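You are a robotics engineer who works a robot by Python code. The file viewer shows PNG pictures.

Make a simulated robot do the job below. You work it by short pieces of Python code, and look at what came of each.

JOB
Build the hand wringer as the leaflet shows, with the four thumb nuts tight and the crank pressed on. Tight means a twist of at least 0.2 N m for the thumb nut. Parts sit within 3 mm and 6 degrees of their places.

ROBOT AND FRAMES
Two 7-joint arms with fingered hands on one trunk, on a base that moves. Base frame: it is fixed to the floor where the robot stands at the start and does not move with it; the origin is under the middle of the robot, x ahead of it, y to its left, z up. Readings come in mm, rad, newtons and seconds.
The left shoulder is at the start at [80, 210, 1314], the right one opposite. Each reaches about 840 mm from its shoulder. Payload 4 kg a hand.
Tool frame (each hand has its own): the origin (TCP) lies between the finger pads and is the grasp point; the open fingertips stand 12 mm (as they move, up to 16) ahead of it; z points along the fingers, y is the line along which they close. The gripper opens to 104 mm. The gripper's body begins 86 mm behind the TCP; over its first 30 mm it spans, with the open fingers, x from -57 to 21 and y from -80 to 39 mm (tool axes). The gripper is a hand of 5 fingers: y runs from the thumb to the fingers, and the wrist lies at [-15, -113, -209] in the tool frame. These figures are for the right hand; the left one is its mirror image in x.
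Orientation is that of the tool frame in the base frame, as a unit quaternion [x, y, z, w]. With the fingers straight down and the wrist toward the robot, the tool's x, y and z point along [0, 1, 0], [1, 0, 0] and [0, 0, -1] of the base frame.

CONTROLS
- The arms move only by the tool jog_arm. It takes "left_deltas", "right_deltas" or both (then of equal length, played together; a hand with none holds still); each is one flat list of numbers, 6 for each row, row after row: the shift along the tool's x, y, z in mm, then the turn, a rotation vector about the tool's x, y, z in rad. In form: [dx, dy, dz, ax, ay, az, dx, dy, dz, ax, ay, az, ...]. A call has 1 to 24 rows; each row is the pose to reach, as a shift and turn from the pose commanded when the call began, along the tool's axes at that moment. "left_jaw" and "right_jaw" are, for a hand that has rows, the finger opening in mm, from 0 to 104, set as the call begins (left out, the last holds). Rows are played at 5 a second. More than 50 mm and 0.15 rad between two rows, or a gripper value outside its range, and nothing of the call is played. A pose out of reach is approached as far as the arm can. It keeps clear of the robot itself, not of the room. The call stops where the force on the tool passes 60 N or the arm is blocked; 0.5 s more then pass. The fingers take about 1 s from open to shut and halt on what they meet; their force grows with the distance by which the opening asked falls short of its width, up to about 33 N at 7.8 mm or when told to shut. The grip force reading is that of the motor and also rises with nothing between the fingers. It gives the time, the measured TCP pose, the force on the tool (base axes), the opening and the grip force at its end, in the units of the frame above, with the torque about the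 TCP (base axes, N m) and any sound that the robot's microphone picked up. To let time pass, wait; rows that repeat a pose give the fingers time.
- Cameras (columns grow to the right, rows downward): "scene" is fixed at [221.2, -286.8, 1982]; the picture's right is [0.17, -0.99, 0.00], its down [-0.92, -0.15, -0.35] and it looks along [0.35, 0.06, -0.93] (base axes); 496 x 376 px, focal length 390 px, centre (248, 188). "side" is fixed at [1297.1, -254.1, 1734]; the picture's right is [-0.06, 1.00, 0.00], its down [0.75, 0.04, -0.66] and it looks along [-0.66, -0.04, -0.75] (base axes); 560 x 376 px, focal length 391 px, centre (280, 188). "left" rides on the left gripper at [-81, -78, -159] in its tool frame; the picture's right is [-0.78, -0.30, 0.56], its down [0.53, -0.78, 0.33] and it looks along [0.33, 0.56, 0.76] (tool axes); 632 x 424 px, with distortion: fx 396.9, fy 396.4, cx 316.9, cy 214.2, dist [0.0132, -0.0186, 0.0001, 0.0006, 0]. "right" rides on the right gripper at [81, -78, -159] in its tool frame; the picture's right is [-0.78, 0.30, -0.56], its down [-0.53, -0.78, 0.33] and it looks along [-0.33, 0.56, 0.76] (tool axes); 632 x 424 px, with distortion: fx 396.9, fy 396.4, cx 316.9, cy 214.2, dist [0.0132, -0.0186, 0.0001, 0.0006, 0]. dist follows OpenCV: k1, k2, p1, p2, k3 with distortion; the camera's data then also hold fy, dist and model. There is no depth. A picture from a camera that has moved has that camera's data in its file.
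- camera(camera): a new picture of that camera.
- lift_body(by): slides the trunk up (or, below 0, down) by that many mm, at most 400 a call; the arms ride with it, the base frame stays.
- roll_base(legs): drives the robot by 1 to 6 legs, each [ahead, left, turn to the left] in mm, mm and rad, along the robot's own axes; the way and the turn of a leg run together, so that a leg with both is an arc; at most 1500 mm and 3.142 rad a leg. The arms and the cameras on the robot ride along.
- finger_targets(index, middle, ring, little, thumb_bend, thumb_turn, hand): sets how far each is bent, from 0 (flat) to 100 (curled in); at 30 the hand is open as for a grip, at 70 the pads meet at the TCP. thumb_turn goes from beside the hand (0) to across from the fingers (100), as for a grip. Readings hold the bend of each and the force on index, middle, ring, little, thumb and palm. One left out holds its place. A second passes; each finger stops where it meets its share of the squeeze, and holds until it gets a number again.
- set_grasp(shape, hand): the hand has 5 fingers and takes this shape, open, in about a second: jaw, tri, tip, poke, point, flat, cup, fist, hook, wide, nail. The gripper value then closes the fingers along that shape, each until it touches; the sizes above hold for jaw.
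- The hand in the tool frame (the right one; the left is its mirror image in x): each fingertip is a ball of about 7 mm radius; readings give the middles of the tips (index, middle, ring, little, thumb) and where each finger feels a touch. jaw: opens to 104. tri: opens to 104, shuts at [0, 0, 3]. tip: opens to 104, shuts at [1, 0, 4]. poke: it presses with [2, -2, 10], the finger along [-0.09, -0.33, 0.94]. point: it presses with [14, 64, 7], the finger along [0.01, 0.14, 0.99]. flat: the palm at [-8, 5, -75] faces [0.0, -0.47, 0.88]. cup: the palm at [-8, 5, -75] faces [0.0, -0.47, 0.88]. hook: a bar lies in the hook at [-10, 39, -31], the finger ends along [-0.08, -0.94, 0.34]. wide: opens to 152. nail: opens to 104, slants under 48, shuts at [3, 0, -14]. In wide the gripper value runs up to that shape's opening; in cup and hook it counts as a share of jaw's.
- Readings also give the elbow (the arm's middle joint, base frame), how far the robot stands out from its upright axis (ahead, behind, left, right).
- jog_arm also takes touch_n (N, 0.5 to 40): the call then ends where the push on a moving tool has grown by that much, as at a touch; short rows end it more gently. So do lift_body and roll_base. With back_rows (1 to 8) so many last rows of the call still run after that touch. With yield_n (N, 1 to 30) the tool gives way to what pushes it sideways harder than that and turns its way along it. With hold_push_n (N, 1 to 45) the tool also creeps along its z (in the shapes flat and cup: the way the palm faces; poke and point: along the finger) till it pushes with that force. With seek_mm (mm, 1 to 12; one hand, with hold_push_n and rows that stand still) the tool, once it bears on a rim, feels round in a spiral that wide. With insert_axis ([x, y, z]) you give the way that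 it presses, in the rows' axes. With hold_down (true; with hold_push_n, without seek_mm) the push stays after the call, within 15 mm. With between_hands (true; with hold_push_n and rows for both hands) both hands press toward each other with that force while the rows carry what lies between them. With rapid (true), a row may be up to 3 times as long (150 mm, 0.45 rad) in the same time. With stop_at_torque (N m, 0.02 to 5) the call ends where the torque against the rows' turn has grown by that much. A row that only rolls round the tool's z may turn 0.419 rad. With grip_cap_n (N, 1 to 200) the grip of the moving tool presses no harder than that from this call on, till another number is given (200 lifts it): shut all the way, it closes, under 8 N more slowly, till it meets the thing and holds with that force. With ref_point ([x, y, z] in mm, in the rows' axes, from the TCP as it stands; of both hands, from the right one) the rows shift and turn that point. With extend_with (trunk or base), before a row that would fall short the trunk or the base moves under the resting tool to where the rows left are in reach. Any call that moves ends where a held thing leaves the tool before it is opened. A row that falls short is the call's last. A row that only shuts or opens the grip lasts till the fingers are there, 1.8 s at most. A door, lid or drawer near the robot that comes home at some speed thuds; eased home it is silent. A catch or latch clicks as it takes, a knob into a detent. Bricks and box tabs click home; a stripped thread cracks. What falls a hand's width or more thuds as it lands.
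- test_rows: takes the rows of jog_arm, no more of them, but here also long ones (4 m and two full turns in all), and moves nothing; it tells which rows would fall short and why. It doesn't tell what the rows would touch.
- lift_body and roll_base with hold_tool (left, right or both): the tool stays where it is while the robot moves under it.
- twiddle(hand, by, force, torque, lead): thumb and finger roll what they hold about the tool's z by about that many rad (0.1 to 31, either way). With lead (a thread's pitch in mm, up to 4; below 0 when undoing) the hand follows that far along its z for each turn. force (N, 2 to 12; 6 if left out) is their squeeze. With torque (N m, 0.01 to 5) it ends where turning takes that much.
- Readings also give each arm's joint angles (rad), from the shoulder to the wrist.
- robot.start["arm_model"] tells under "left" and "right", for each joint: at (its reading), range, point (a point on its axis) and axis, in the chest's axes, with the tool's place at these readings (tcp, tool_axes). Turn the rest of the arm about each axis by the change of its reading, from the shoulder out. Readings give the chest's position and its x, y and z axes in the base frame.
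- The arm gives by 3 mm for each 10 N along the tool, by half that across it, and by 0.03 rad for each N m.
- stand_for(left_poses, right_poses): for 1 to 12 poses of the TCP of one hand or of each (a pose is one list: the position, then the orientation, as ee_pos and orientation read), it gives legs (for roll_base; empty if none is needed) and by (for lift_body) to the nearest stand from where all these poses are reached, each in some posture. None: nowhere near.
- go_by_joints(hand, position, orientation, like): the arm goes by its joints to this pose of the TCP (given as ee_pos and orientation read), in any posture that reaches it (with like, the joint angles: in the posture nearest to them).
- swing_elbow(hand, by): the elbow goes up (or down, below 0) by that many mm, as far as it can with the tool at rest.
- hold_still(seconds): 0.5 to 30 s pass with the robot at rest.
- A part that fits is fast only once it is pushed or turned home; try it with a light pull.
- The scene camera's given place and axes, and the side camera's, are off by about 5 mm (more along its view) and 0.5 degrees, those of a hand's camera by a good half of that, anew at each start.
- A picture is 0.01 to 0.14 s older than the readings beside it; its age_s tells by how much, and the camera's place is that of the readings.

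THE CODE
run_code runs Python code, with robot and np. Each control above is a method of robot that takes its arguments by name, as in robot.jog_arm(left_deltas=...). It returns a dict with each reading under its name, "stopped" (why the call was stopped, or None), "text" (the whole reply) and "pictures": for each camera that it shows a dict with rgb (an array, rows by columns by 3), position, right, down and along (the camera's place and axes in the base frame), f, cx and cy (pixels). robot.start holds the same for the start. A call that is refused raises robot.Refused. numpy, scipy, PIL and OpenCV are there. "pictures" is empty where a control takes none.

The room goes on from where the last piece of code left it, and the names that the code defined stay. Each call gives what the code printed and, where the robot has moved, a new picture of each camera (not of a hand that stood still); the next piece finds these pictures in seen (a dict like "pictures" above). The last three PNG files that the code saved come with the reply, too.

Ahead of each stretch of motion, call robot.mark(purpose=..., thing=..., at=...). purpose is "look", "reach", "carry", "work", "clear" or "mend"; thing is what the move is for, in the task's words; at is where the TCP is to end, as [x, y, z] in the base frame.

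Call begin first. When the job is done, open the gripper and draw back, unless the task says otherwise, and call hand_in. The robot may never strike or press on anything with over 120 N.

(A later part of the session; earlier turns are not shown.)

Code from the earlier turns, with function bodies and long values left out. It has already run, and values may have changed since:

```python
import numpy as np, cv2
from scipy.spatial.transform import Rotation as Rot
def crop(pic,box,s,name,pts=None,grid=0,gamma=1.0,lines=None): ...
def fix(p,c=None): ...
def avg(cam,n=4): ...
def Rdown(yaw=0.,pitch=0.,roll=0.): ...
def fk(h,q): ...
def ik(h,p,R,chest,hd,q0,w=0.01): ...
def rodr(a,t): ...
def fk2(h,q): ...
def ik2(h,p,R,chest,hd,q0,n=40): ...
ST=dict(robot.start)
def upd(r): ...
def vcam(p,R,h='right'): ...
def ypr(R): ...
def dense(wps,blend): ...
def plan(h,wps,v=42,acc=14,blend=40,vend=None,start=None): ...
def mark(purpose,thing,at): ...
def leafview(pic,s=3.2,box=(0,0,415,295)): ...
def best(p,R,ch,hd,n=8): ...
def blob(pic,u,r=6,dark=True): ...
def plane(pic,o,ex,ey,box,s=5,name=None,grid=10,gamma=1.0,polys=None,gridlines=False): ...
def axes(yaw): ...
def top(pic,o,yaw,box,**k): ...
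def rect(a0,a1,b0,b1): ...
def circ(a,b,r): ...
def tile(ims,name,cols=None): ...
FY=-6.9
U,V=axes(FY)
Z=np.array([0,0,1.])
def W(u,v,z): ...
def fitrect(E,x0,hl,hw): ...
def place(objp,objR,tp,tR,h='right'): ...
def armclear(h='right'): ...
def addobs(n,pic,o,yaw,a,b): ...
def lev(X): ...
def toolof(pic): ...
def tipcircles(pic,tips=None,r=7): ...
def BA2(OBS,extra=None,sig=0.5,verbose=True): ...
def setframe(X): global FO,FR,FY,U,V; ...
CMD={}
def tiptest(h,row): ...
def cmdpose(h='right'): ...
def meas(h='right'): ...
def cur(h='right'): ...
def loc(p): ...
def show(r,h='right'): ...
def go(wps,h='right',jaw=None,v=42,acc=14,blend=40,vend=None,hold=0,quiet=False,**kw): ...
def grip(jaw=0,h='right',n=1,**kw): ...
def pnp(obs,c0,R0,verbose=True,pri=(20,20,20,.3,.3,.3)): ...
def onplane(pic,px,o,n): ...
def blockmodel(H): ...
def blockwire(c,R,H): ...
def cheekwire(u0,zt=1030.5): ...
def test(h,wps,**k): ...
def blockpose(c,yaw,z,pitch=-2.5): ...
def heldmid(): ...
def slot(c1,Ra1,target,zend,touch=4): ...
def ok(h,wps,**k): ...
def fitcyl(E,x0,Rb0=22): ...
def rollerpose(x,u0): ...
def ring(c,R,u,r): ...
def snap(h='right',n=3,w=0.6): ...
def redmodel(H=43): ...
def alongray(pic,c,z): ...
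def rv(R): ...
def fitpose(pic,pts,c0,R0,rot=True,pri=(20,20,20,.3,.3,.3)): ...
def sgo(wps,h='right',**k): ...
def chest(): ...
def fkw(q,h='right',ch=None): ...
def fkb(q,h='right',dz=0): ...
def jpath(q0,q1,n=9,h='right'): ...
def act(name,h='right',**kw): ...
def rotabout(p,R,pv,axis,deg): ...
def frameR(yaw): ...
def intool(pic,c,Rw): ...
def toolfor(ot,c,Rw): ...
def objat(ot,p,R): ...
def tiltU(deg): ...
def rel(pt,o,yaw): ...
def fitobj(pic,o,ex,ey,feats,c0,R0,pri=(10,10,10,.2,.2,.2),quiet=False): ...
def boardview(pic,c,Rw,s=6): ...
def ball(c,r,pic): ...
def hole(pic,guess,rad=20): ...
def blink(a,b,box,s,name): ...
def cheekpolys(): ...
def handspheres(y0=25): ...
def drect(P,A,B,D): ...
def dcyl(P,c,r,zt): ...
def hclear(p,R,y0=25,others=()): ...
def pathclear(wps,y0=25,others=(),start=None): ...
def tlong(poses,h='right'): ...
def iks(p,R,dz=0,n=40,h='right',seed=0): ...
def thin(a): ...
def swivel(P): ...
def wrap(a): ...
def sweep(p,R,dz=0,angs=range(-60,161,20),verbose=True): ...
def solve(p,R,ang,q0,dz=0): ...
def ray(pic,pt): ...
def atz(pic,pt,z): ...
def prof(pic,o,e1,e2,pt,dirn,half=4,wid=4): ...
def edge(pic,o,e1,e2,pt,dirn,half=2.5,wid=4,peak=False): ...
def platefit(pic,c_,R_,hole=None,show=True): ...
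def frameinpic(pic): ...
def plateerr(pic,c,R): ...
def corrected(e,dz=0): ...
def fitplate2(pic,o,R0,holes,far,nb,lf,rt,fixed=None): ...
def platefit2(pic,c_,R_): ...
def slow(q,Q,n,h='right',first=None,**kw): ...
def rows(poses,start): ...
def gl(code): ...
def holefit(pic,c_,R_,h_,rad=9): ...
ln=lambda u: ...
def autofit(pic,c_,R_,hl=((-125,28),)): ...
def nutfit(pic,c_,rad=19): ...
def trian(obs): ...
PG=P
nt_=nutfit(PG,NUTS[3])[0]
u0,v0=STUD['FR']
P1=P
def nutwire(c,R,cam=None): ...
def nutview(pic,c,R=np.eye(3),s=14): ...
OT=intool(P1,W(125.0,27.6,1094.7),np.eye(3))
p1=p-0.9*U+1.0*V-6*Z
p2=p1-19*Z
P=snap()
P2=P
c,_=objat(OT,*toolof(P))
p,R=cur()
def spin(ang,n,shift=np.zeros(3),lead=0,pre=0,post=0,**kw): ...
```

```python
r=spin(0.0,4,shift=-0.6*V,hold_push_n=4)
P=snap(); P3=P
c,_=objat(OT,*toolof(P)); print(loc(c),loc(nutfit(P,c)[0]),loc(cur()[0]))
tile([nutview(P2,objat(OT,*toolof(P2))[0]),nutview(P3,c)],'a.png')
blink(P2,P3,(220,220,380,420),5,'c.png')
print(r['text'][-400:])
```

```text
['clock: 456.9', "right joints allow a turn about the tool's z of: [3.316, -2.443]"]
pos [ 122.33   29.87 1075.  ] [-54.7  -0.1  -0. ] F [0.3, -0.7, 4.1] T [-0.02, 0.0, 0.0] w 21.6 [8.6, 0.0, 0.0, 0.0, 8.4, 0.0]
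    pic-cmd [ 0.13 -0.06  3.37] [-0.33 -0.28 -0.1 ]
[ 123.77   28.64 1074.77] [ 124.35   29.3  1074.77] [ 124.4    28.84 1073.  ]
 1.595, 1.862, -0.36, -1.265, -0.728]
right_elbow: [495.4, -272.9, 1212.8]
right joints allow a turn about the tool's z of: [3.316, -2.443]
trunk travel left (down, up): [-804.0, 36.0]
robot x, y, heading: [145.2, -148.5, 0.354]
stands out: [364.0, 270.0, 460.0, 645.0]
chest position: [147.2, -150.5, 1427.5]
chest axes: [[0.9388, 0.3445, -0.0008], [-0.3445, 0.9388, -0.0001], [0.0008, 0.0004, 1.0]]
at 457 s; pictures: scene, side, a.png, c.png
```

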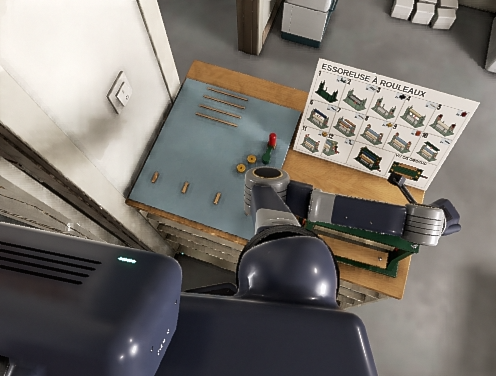

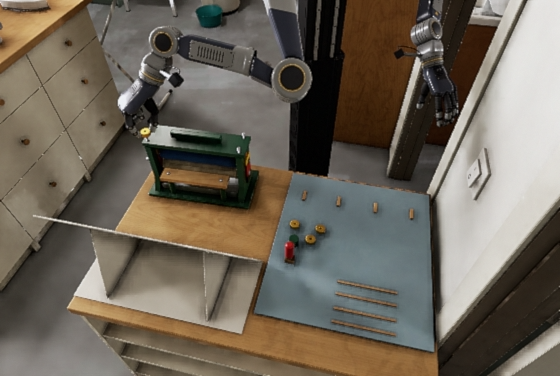

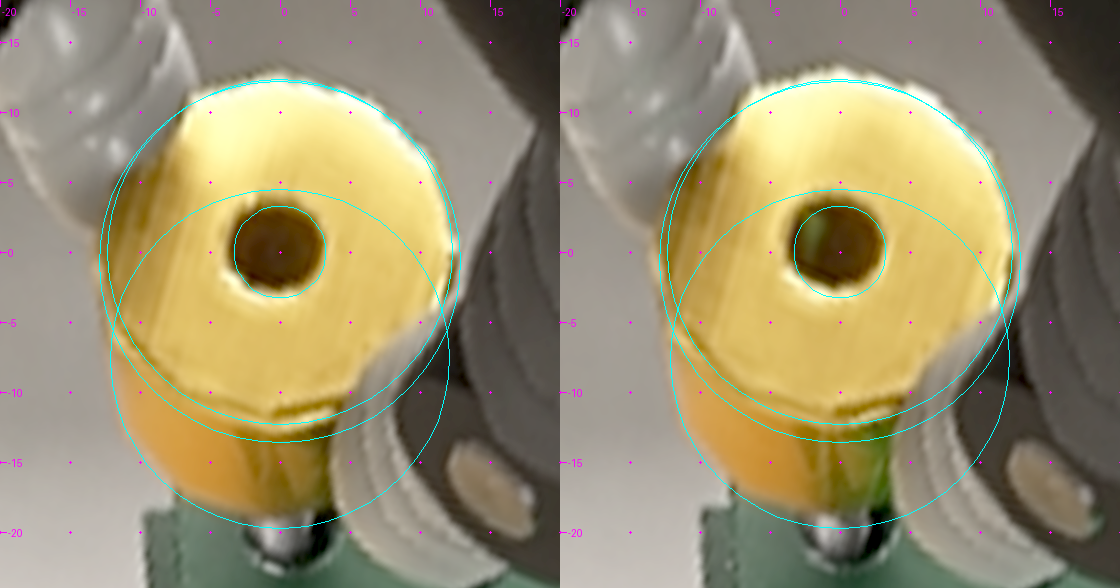

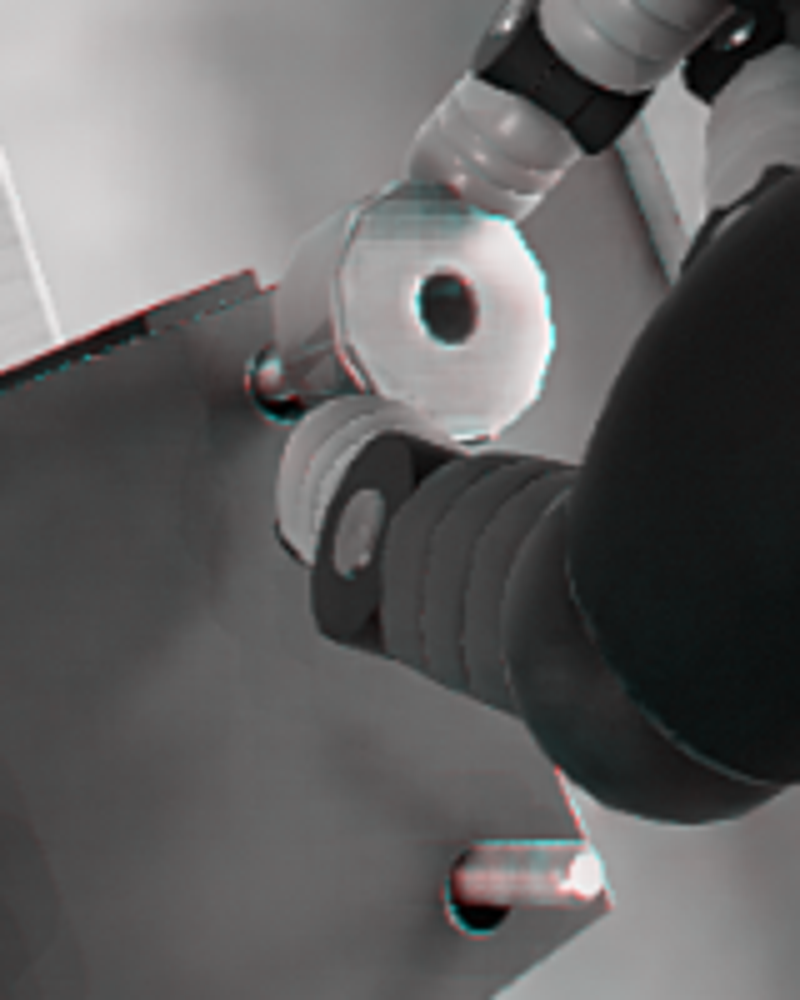

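```python
OT=(np.array([OT[0][0],OT[0][1]+0.3,OT[0][2]-0.7]),OT[1])
r=spin(1.2,8,hold_push_n=4,post=1)
P=snap(); P4=P
c,_=objat(OT,*toolof(P)); print(loc(c),loc(nutfit(P,c)[0]),loc(cur()[0]))
tile([nutview(P3,objat(OT,*toolof(P3))[0]),nutview(P4,c)],'a.png')
print(ST['right_fingertips'],ST['right_touch'],ST['right_joint angles'])
```

```text
['clock: 459.1', "right joints allow a turn about the tool's z of: [2.094, -3.665]"]
pos [ 123.94   27.34 1074.6 ] [-123.2    0.     0. ] F [-0.1, 1.5, 2.3] T [0.0, -0.04, 0.02] w 21.1 [8.1, 0.1, 0.0, 0.1, 8.5, 0.0]
    pic-cmd [-1.51 -2.2   3.16] [-0.22  0.03  0.18]
[ 125.34   27.93 1075.34] [ 125.03   30.81 1075.34] [ 124.17   28.3  1073.  ]
[[-0.8, 17.0, 3.8], [-8.1, -1.5, -59.8], [-24.8, -3.9, -65.7], [-37.4, -5.8, -69.5], [0.4, -17.5, 1.9]] [[0.1, 11.0, 4.2], None, None, None, [-0.2, -13.3, 3.4]] [0.14, 1.063, 1.609, 1.578, -1.552, -1.096, 0.894]
at 459 s; pictures: scene, right, side, a.png
```

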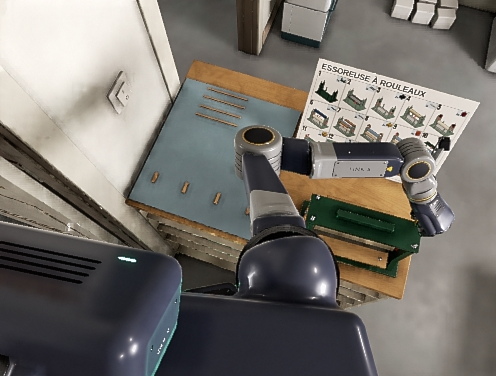

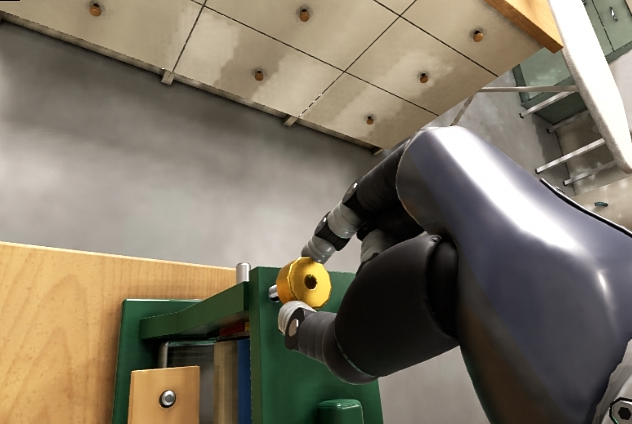

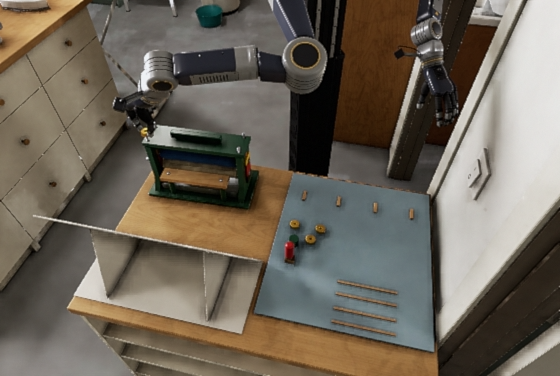

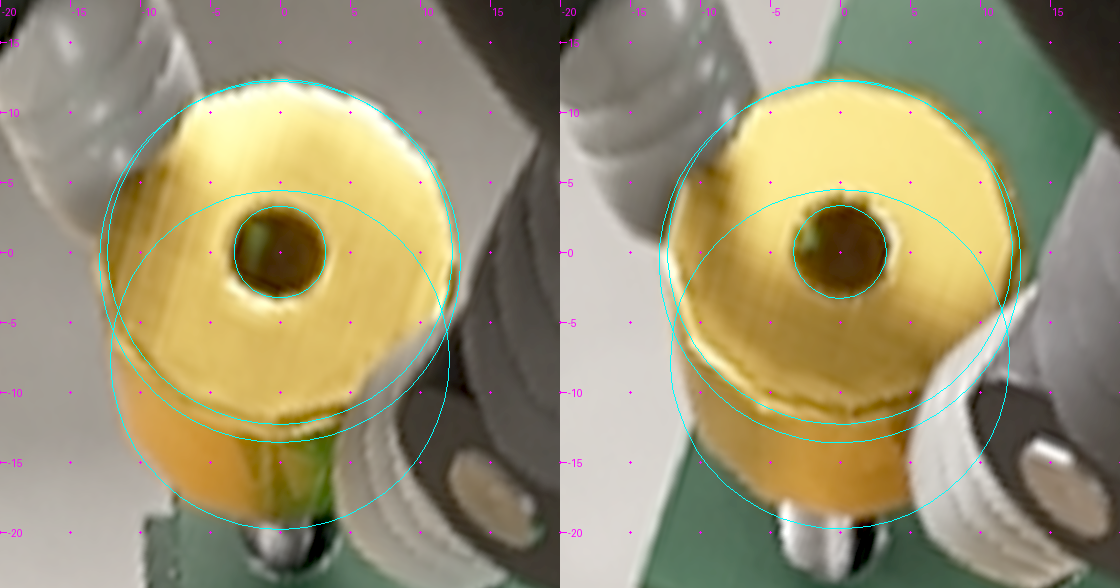

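```python
p,R=cur()
r=go([(p+3.2*Z,R)],v=2,acc=2,hold=3)
print(ST['right_mean force'])
P=snap(); P5=P
blink(P4,P5,(220,220,380,420),5,'c.png')
```

```text
t 460.2 | cmd [ 536.52 -647.34 1076.2 ] loc [ 124.17   28.3  1076.2 ] ypr [-123.2    0.     0. ] read-cmd [ 1.38 -0.26 -0.8 ] [0.14 0.08 0.15] 
    F [-0.5, -0.2, -1.2] T [0.02, -0.02, 0.01] w 21.2 ff [7.8, 0.0, 0.0, 0.0, 7.9, 0.0] elbow [544.1, -247.9, 1283.5]
[-0.09, 0.13, -0.56]
    pic-cmd [-1.59  0.8   0.14] [0.06 0.07 0.01]
at 460 s; pictures: scene, side, c.png
```

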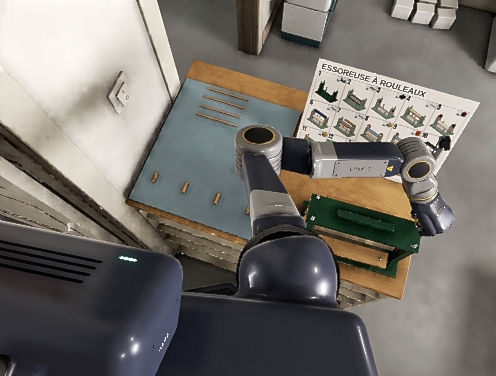

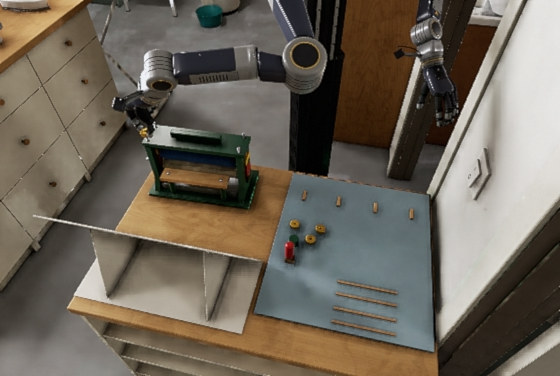

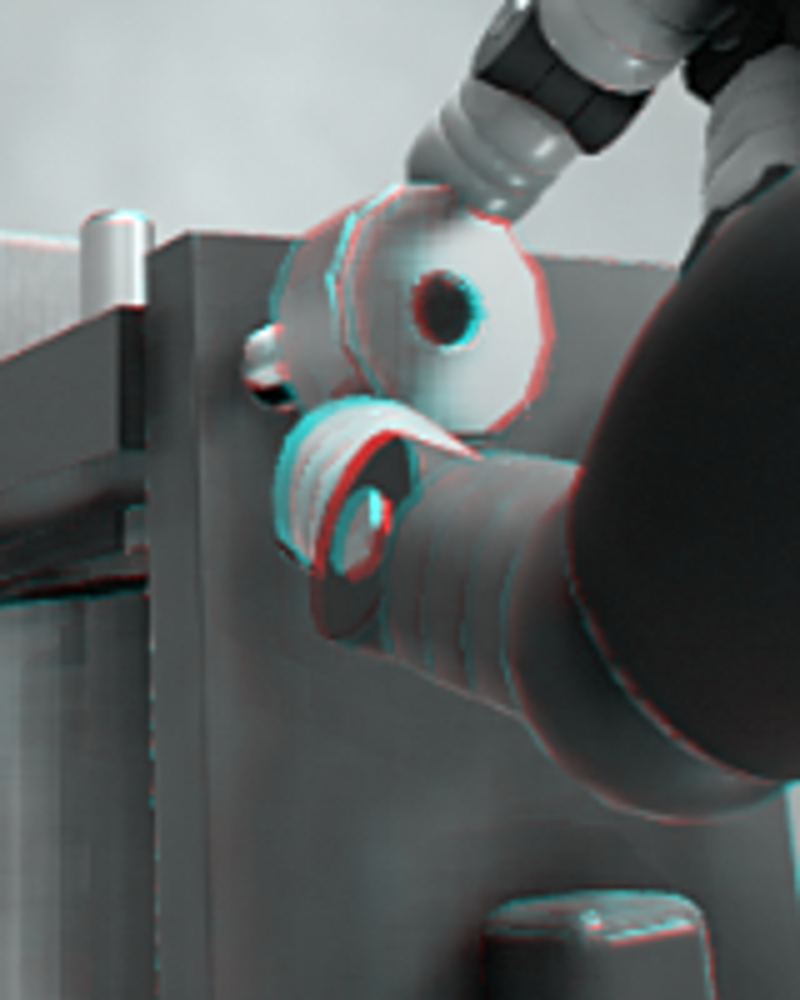

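```python
p,R=cur()
r=go([(p+2.5*Z,R)],v=2,acc=2,hold=3)
print(ST['right_mean force'])
P=snap(); P6=P
blink(P5,P6,(220,220,380,420),5,'c.png')
```

```text
t 461.3 | cmd [ 536.52 -647.34 1078.7 ] loc [ 124.17   28.3  1078.7 ] ypr [-123.2    0.     0. ] read-cmd [-0.02  0.14 -0.3 ] [0.14 0.08 0.15] 
    F [-0.6, 0.0, -0.7] T [-0.01, 0.02, 0.0] w 20.9 ff [7.6, 0.1, 0.0, 0.0, 7.7, 0.0] elbow [546.4, -245.3, 1285.6]
[0.37, -0.07, -0.74]
    pic-cmd [-0.28 -0.58  1.04] [0.12 0.08 0.13]
at 461 s; pictures: scene, side, c.png
```

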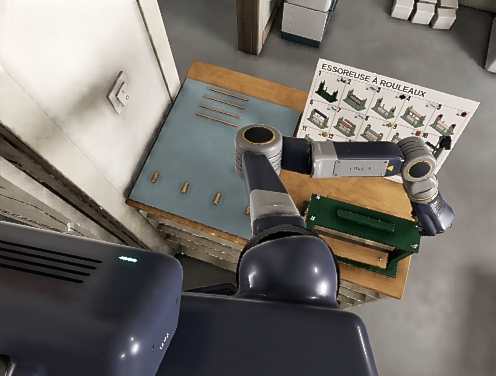

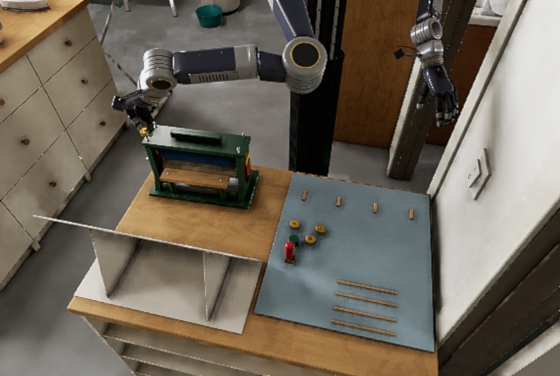

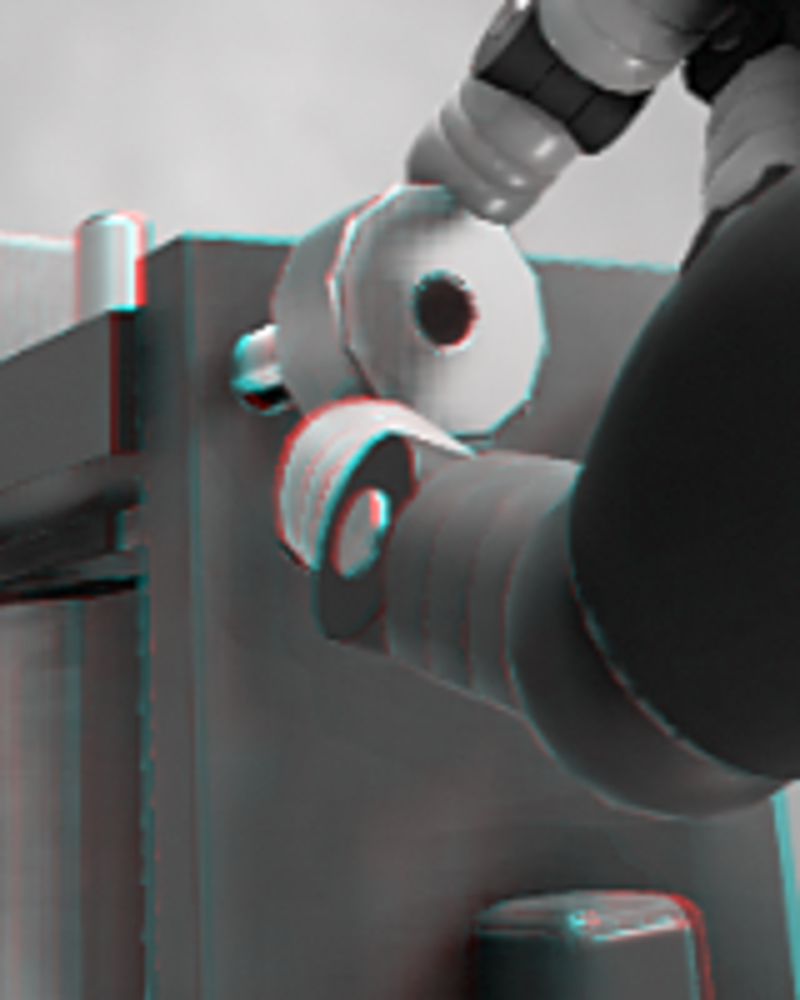

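```python
def sideview(pic,c,name=None,s=14):
    "upright plane through c, facing the camera"
    cam=fix(pic)['position']; d=c-cam; d[2]=0; d/=np.linalg.norm(d); e1=np.cross(d,Z)
    print('e1 (u,v)',(e1@U).round(2),(e1@V).round(2))
    return plane(pic,c,e1,Z,(-16,16,-45,22),s=s,gamma=0.6,grid=2,polys=[rect(-3,3,-45,-17),rect(-13,13,-12,0)],name=name)
ims=[]
for pic in (P3,P4,P6):
    c,_=objat(OT,*toolof(pic)); print(loc(c)); ims.append(sideview(pic,c,s=13))
tile(ims,'a.png')
ims=[top(pic,W(u0,v0,1042),FY,(-25,20,-25,20),s=10,gamma=0.7,grid=5,polys=[circ(0,0,4),rect(-60,14.7,-65.8,9.8)]) for pic in (P3,P4,P6)]
tile(ims,'b.png')
```

```text
[ 123.99   28.84 1075.47]
e1 (u,v) -0.03 -1.0
[ 125.34   27.93 1075.34]
e1 (u,v) -0.94 -0.33
[ 124.29   28.55 1079.77]
e1 (u,v) -0.95 -0.33
at 461 s; pictures: a.png, b.png
```

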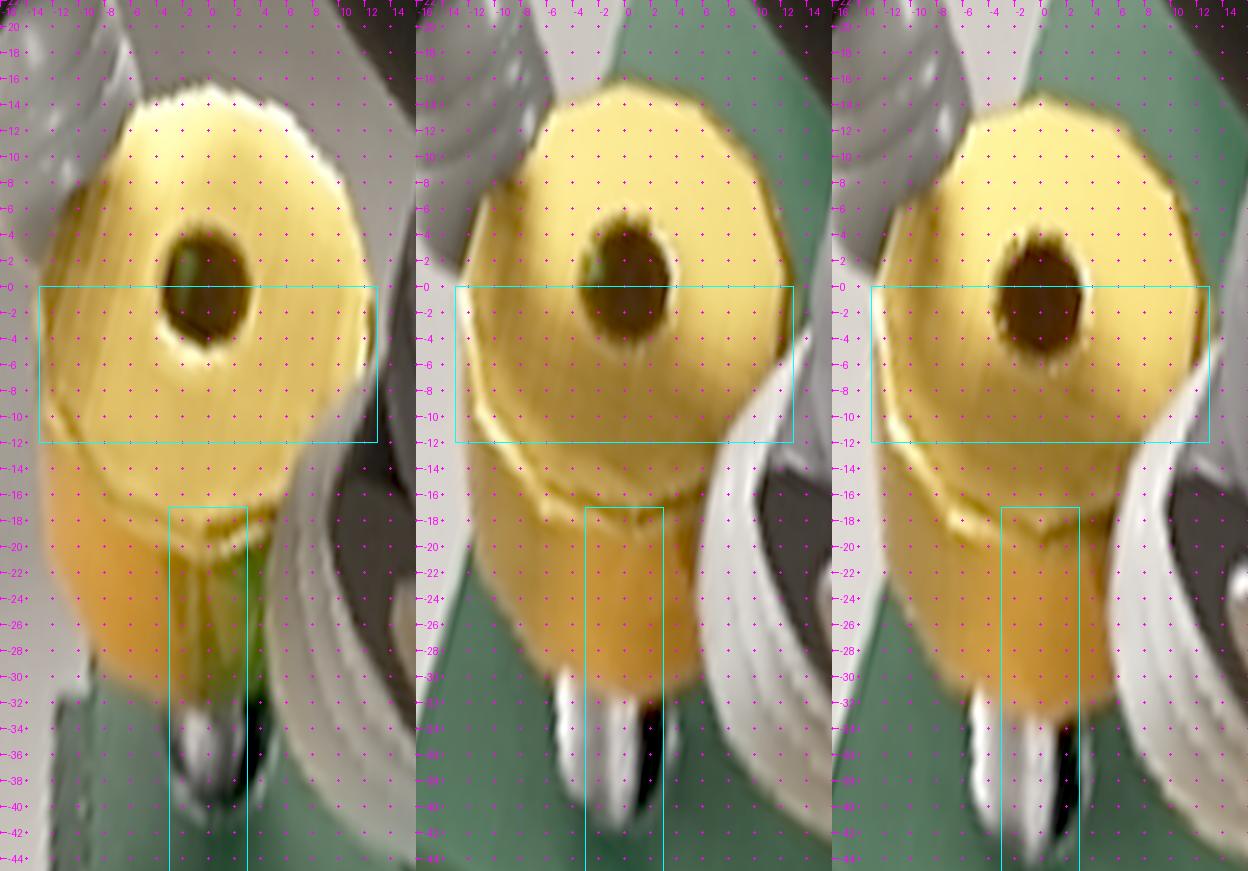

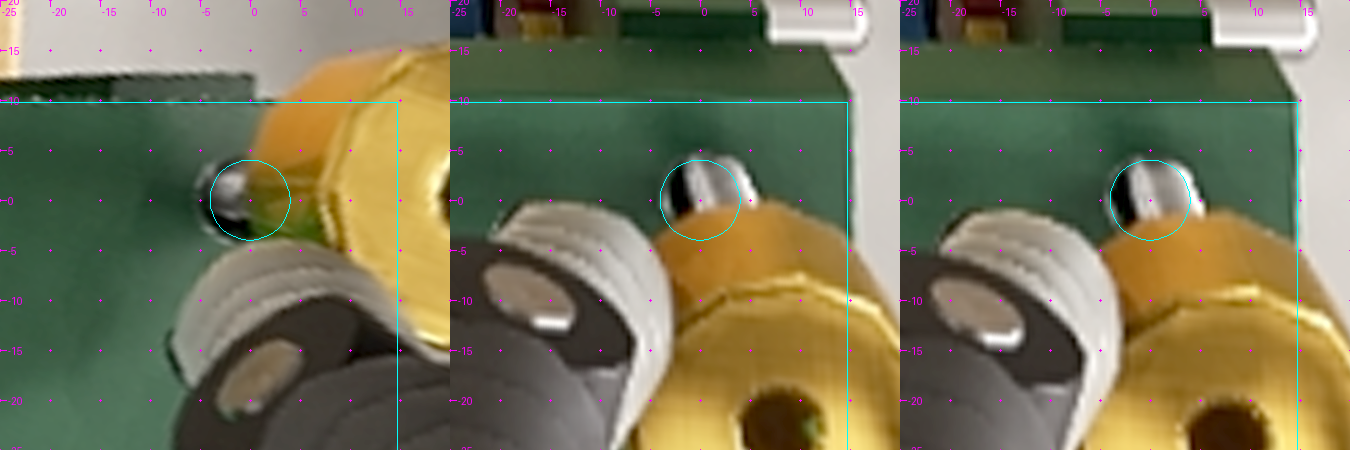

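```python
p,R=cur()
sh_=2.2*(0.95*U+0.33*V)
r=go([(p+sh_,R,0.3),(p+sh_-2.0*Z,R)],v=2,acc=2)
r=spin(0.0,2,hold_push_n=5,seek_mm=3)
P=snap(); P7=P
c,_=objat(OT,*toolof(P)); print(loc(c),loc(cur()[0]))
tile([sideview(P4,objat(OT,*toolof(P4))[0],s=13),sideview(P7,c,s=13)],'a.png')
print(r['text'][-300:])
```

```text
t 462.4 | cmd [ 537.  -649.5 1076.7] loc [ 126.26   29.03 1076.7 ] ypr [-123.2    0.     0. ] read-cmd [0.3 0.8 0.1] [0.14 0.08 0.15] 
    F [-0.3, 0.0, -0.4] T [-0.02, -0.02, -0.01] w 20.9 ff [7.7, 0.1, 0.1, 0.0, 7.7, 0.0] elbow [545.9, -248.6, 1282.9]
['clock: 480.9', "right joints allow a turn about the tool's z of: [2.094, -2.618]", 'the right tool went since the first touch: [0.6, -0.8, -1.9]']
pos [ 127.03   30.22 1058.6 ] [-123.2   -0.1   -0.2] F [-0.7, 2.3, 4.4] T [-0.01, 0.01, -0.02] w 23.3 [7.7, 0.0, 0.1, 0.0, 9.2, 0.0]
    pic-cmd [-3.95 -0.41  4.35] [0.   0.11 0.05]
[ 128.27   30.27 1058.05] [ 127.99   32.22 1055.  ]
e1 (u,v) -0.94 -0.33
e1 (u,v) -0.94 -0.33
since the first touch: [0.6, -0.8, -1.9]
trunk travel left (down, up): [-804.0, 36.0]
robot x, y, heading: [145.2, -148.5, 0.354]
stands out: [400.0, 270.0, 461.0, 644.0]
chest position: [146.9, -149.6, 1429.0]
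chest axes: [[0.9387, 0.3446, -0.0008], [-0.3446, 0.9387, -0.001], [0.0004, 0.0012, 1.0]]
at 481 s; pictures: scene, right, side, a.png
```

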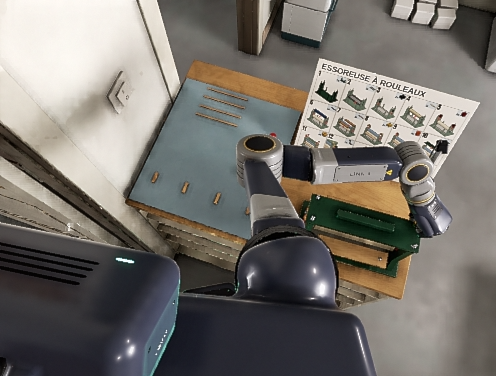

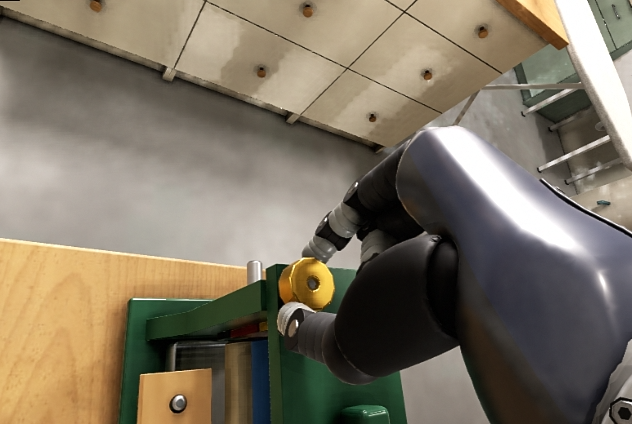

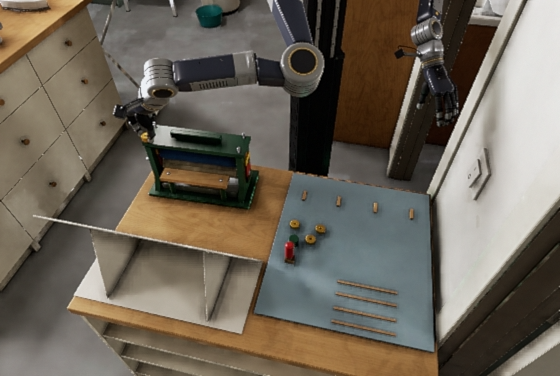

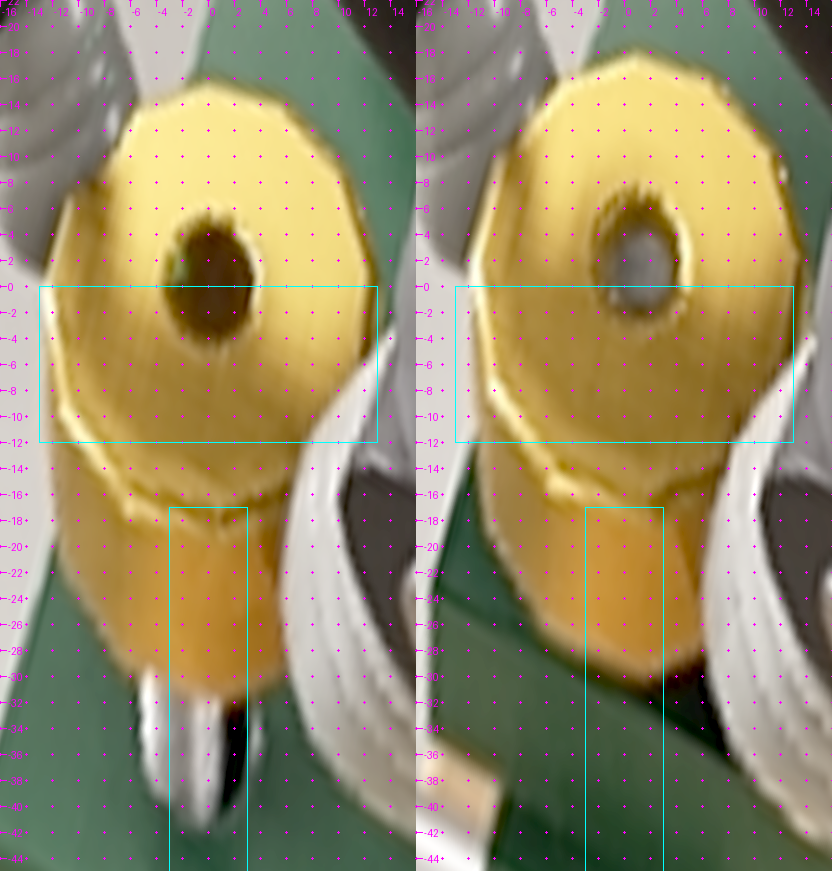

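```python
p,R=cur()
q=W(126.26,29.03,1057.0)
r=go([(q,R)],v=3,acc=2)
P=snap(); P8=P
r=act('twiddle',by=25.0,lead=1.0,torque=0.3,force=6)
print([l for l in r['text'].split('\n') if not l.startswith(('left','right_','chest','stands','robot','trunk'))])
print(loc(cur()[0]),ypr(cur()[1]))
P=snap(); P9=P
c=W(126.3,29.3,1058)
tile([sideview(P8,c,s=13),sideview(P9,c,s=13)],'a.png')
crop(P,(180,200,400,400),4.5,'b.png',gamma=0.6)
```

```text
t 481.6 | cmd [ 537.01 -649.5  1057.  ] loc [ 126.26   29.03 1057.  ] ypr [-123.2    0.     0. ] read-cmd [1.09 1.9  1.4 ] [0.07 0.22 0.15] 
    F [-0.7, -2.5, 1.1] T [-0.02, 0.02, -0.02] w 23.3 ff [9.1, 0.0, 0.0, 0.1, 7.4, 0.1] elbow [534.6, -250.3, 1268.1]
    pic-cmd [-1.29 -0.86  2.53] [-0.02  0.05  0.1 ]
t 581.1 | cmd [ 533.25 -669.25 1039.88] loc [ 146.31   27.59 1039.88] ypr [151.7  -2.4   1.4] read-cmd [ 1.85 -8.35  0.22] [-0.59  0.12  0.7 ] 
    F [3.5, -16.2, 2.6] T [0.07, 0.04, 0.3] w 33.7 ff [16.4, 0.0, 0.0, 0.0, 0.1, 0.1] elbow [535.6, -438.7, 1291.3]
   > fingers rolled: 20.246
   > strokes: 25
   > stopped: it turns too hard, or the strokes slip, at about 0.21 N m
['clock: 581.1', 'fingers rolled: 20.246', 'strokes: 25', 'stopped: it turns too hard, or the strokes slip, at about 0.21 N m']
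[ 146.31   27.59 1039.88] [151.7  -2.4   1.4]
    pic-cmd [-0.62 -7.9   1.86] [-0.6   0.13  0.76]
e1 (u,v) -0.94 -0.33
e1 (u,v) -0.39 0.92
at 581 s; pictures: scene, right, left, side, a.png, b.png
```

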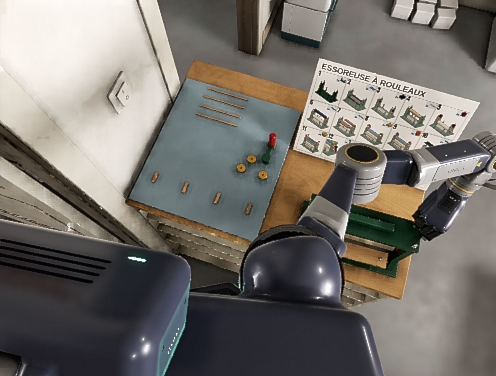

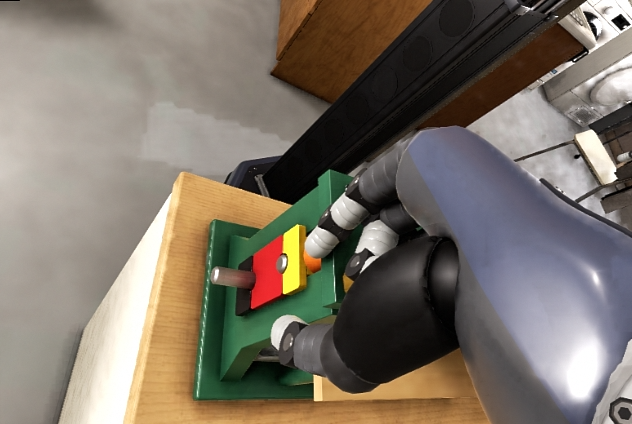

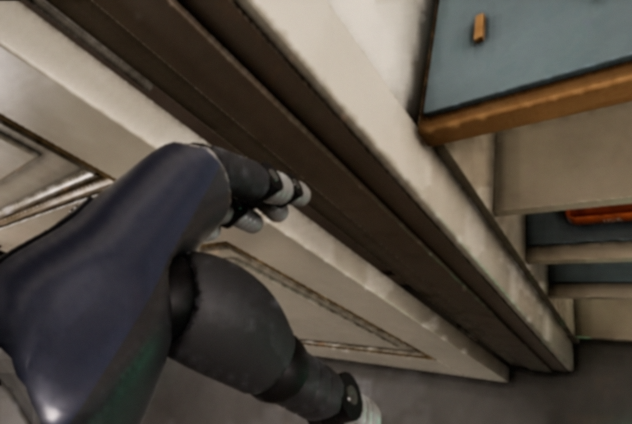

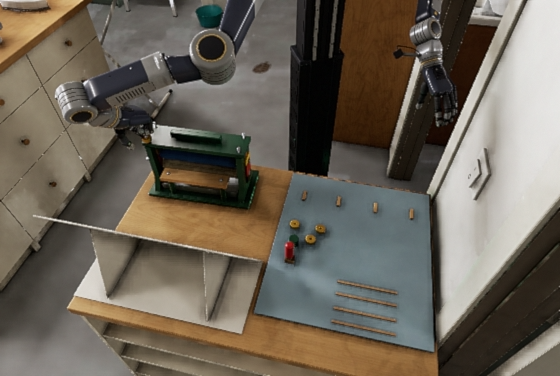

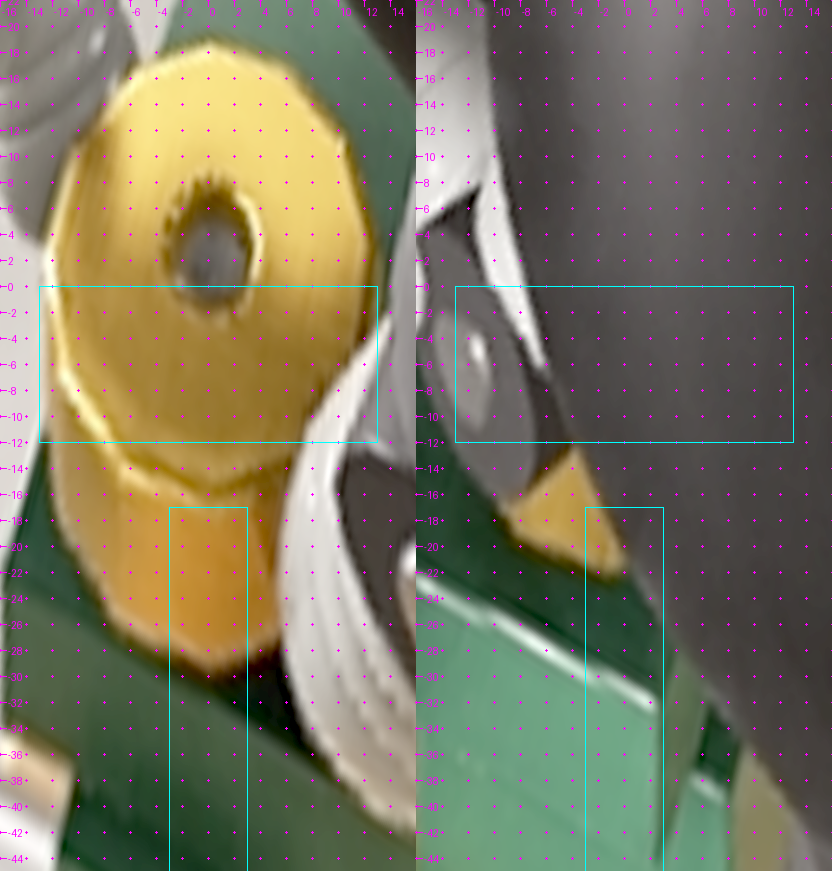

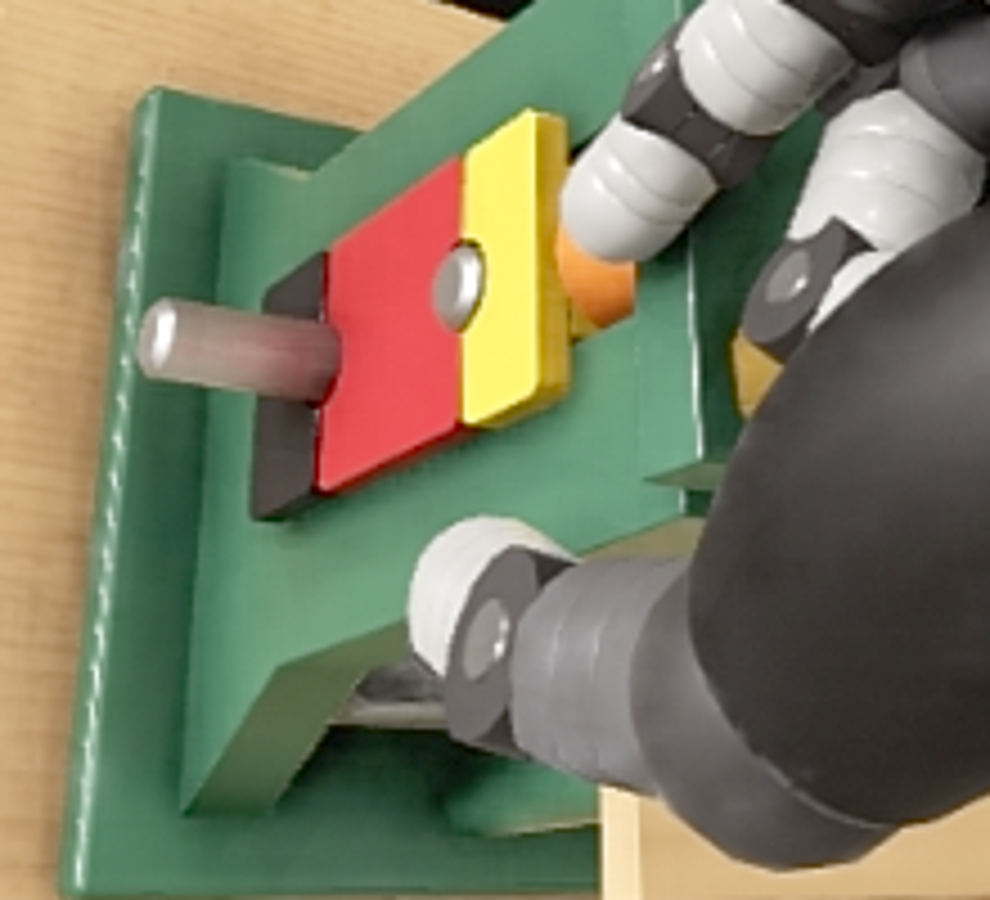

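```python
TW1=r['text']
print(ST['right_joint angles'],ST['chest position'],ST['robot x, y, heading'],ST['right_fingertips'],ST['right_touch'])
p,R=cur()
mark('mend','thumb nut',p+[0,-13,30])
r=sgo([(p+[1,-13,0],R,3),(p+[1,-14,40],R)],v=10,acc=4)
P=snap(); P10=P
crop(P,(150,130,420,424),3.4,'b.png',gamma=0.6)
top(P,W(125,0,1042),FY,(-45,45,-55,55),s=8,gamma=0.6,grid=5,polys=[circ(0,28,4),circ(0,-28,4),rect(-60,14.7,-37.8,37.8)],name='a.png')
crop(avg('side',3),(115,105,280,215),7,'c.png',gamma=0.7)
```

```text
[0.864, 1.117, 1.243, 0.634, -1.482, -1.92, 2.48] [148.8, -156.0, 1428.7] [145.2, -148.5, 0.352] [[0.2, 22.7, 4.3], [-8.3, -4.6, -46.8], [-25.6, -6.9, -54.8], [-37.3, -8.1, -62.1], [0.2, -25.9, 2.6]] [[-4.4, 26.4, 1.8], None, None, None, None]
t 583.0 | cmd [ 534.25 -683.25 1079.88] loc [ 160.1    30.2  1079.88] ypr [151.7  -2.4   1.4] read-cmd [ 1.75 -0.25 -0.58] [-0.03  0.06  0.12] 
    F [-0.1, 0.3, 0.1] T [0.0, -0.02, 0.0] w 34.9 ff [0.0, 0.0, 0.1, 0.0, 0.1, 0.0] elbow [538.1, -446.2, 1307.1]
    pic-cmd [-2.28 -1.39  0.14] [-0.13  0.11  0.18]
at 583 s; pictures: scene, right, side, b.png, a.png, c.png
```

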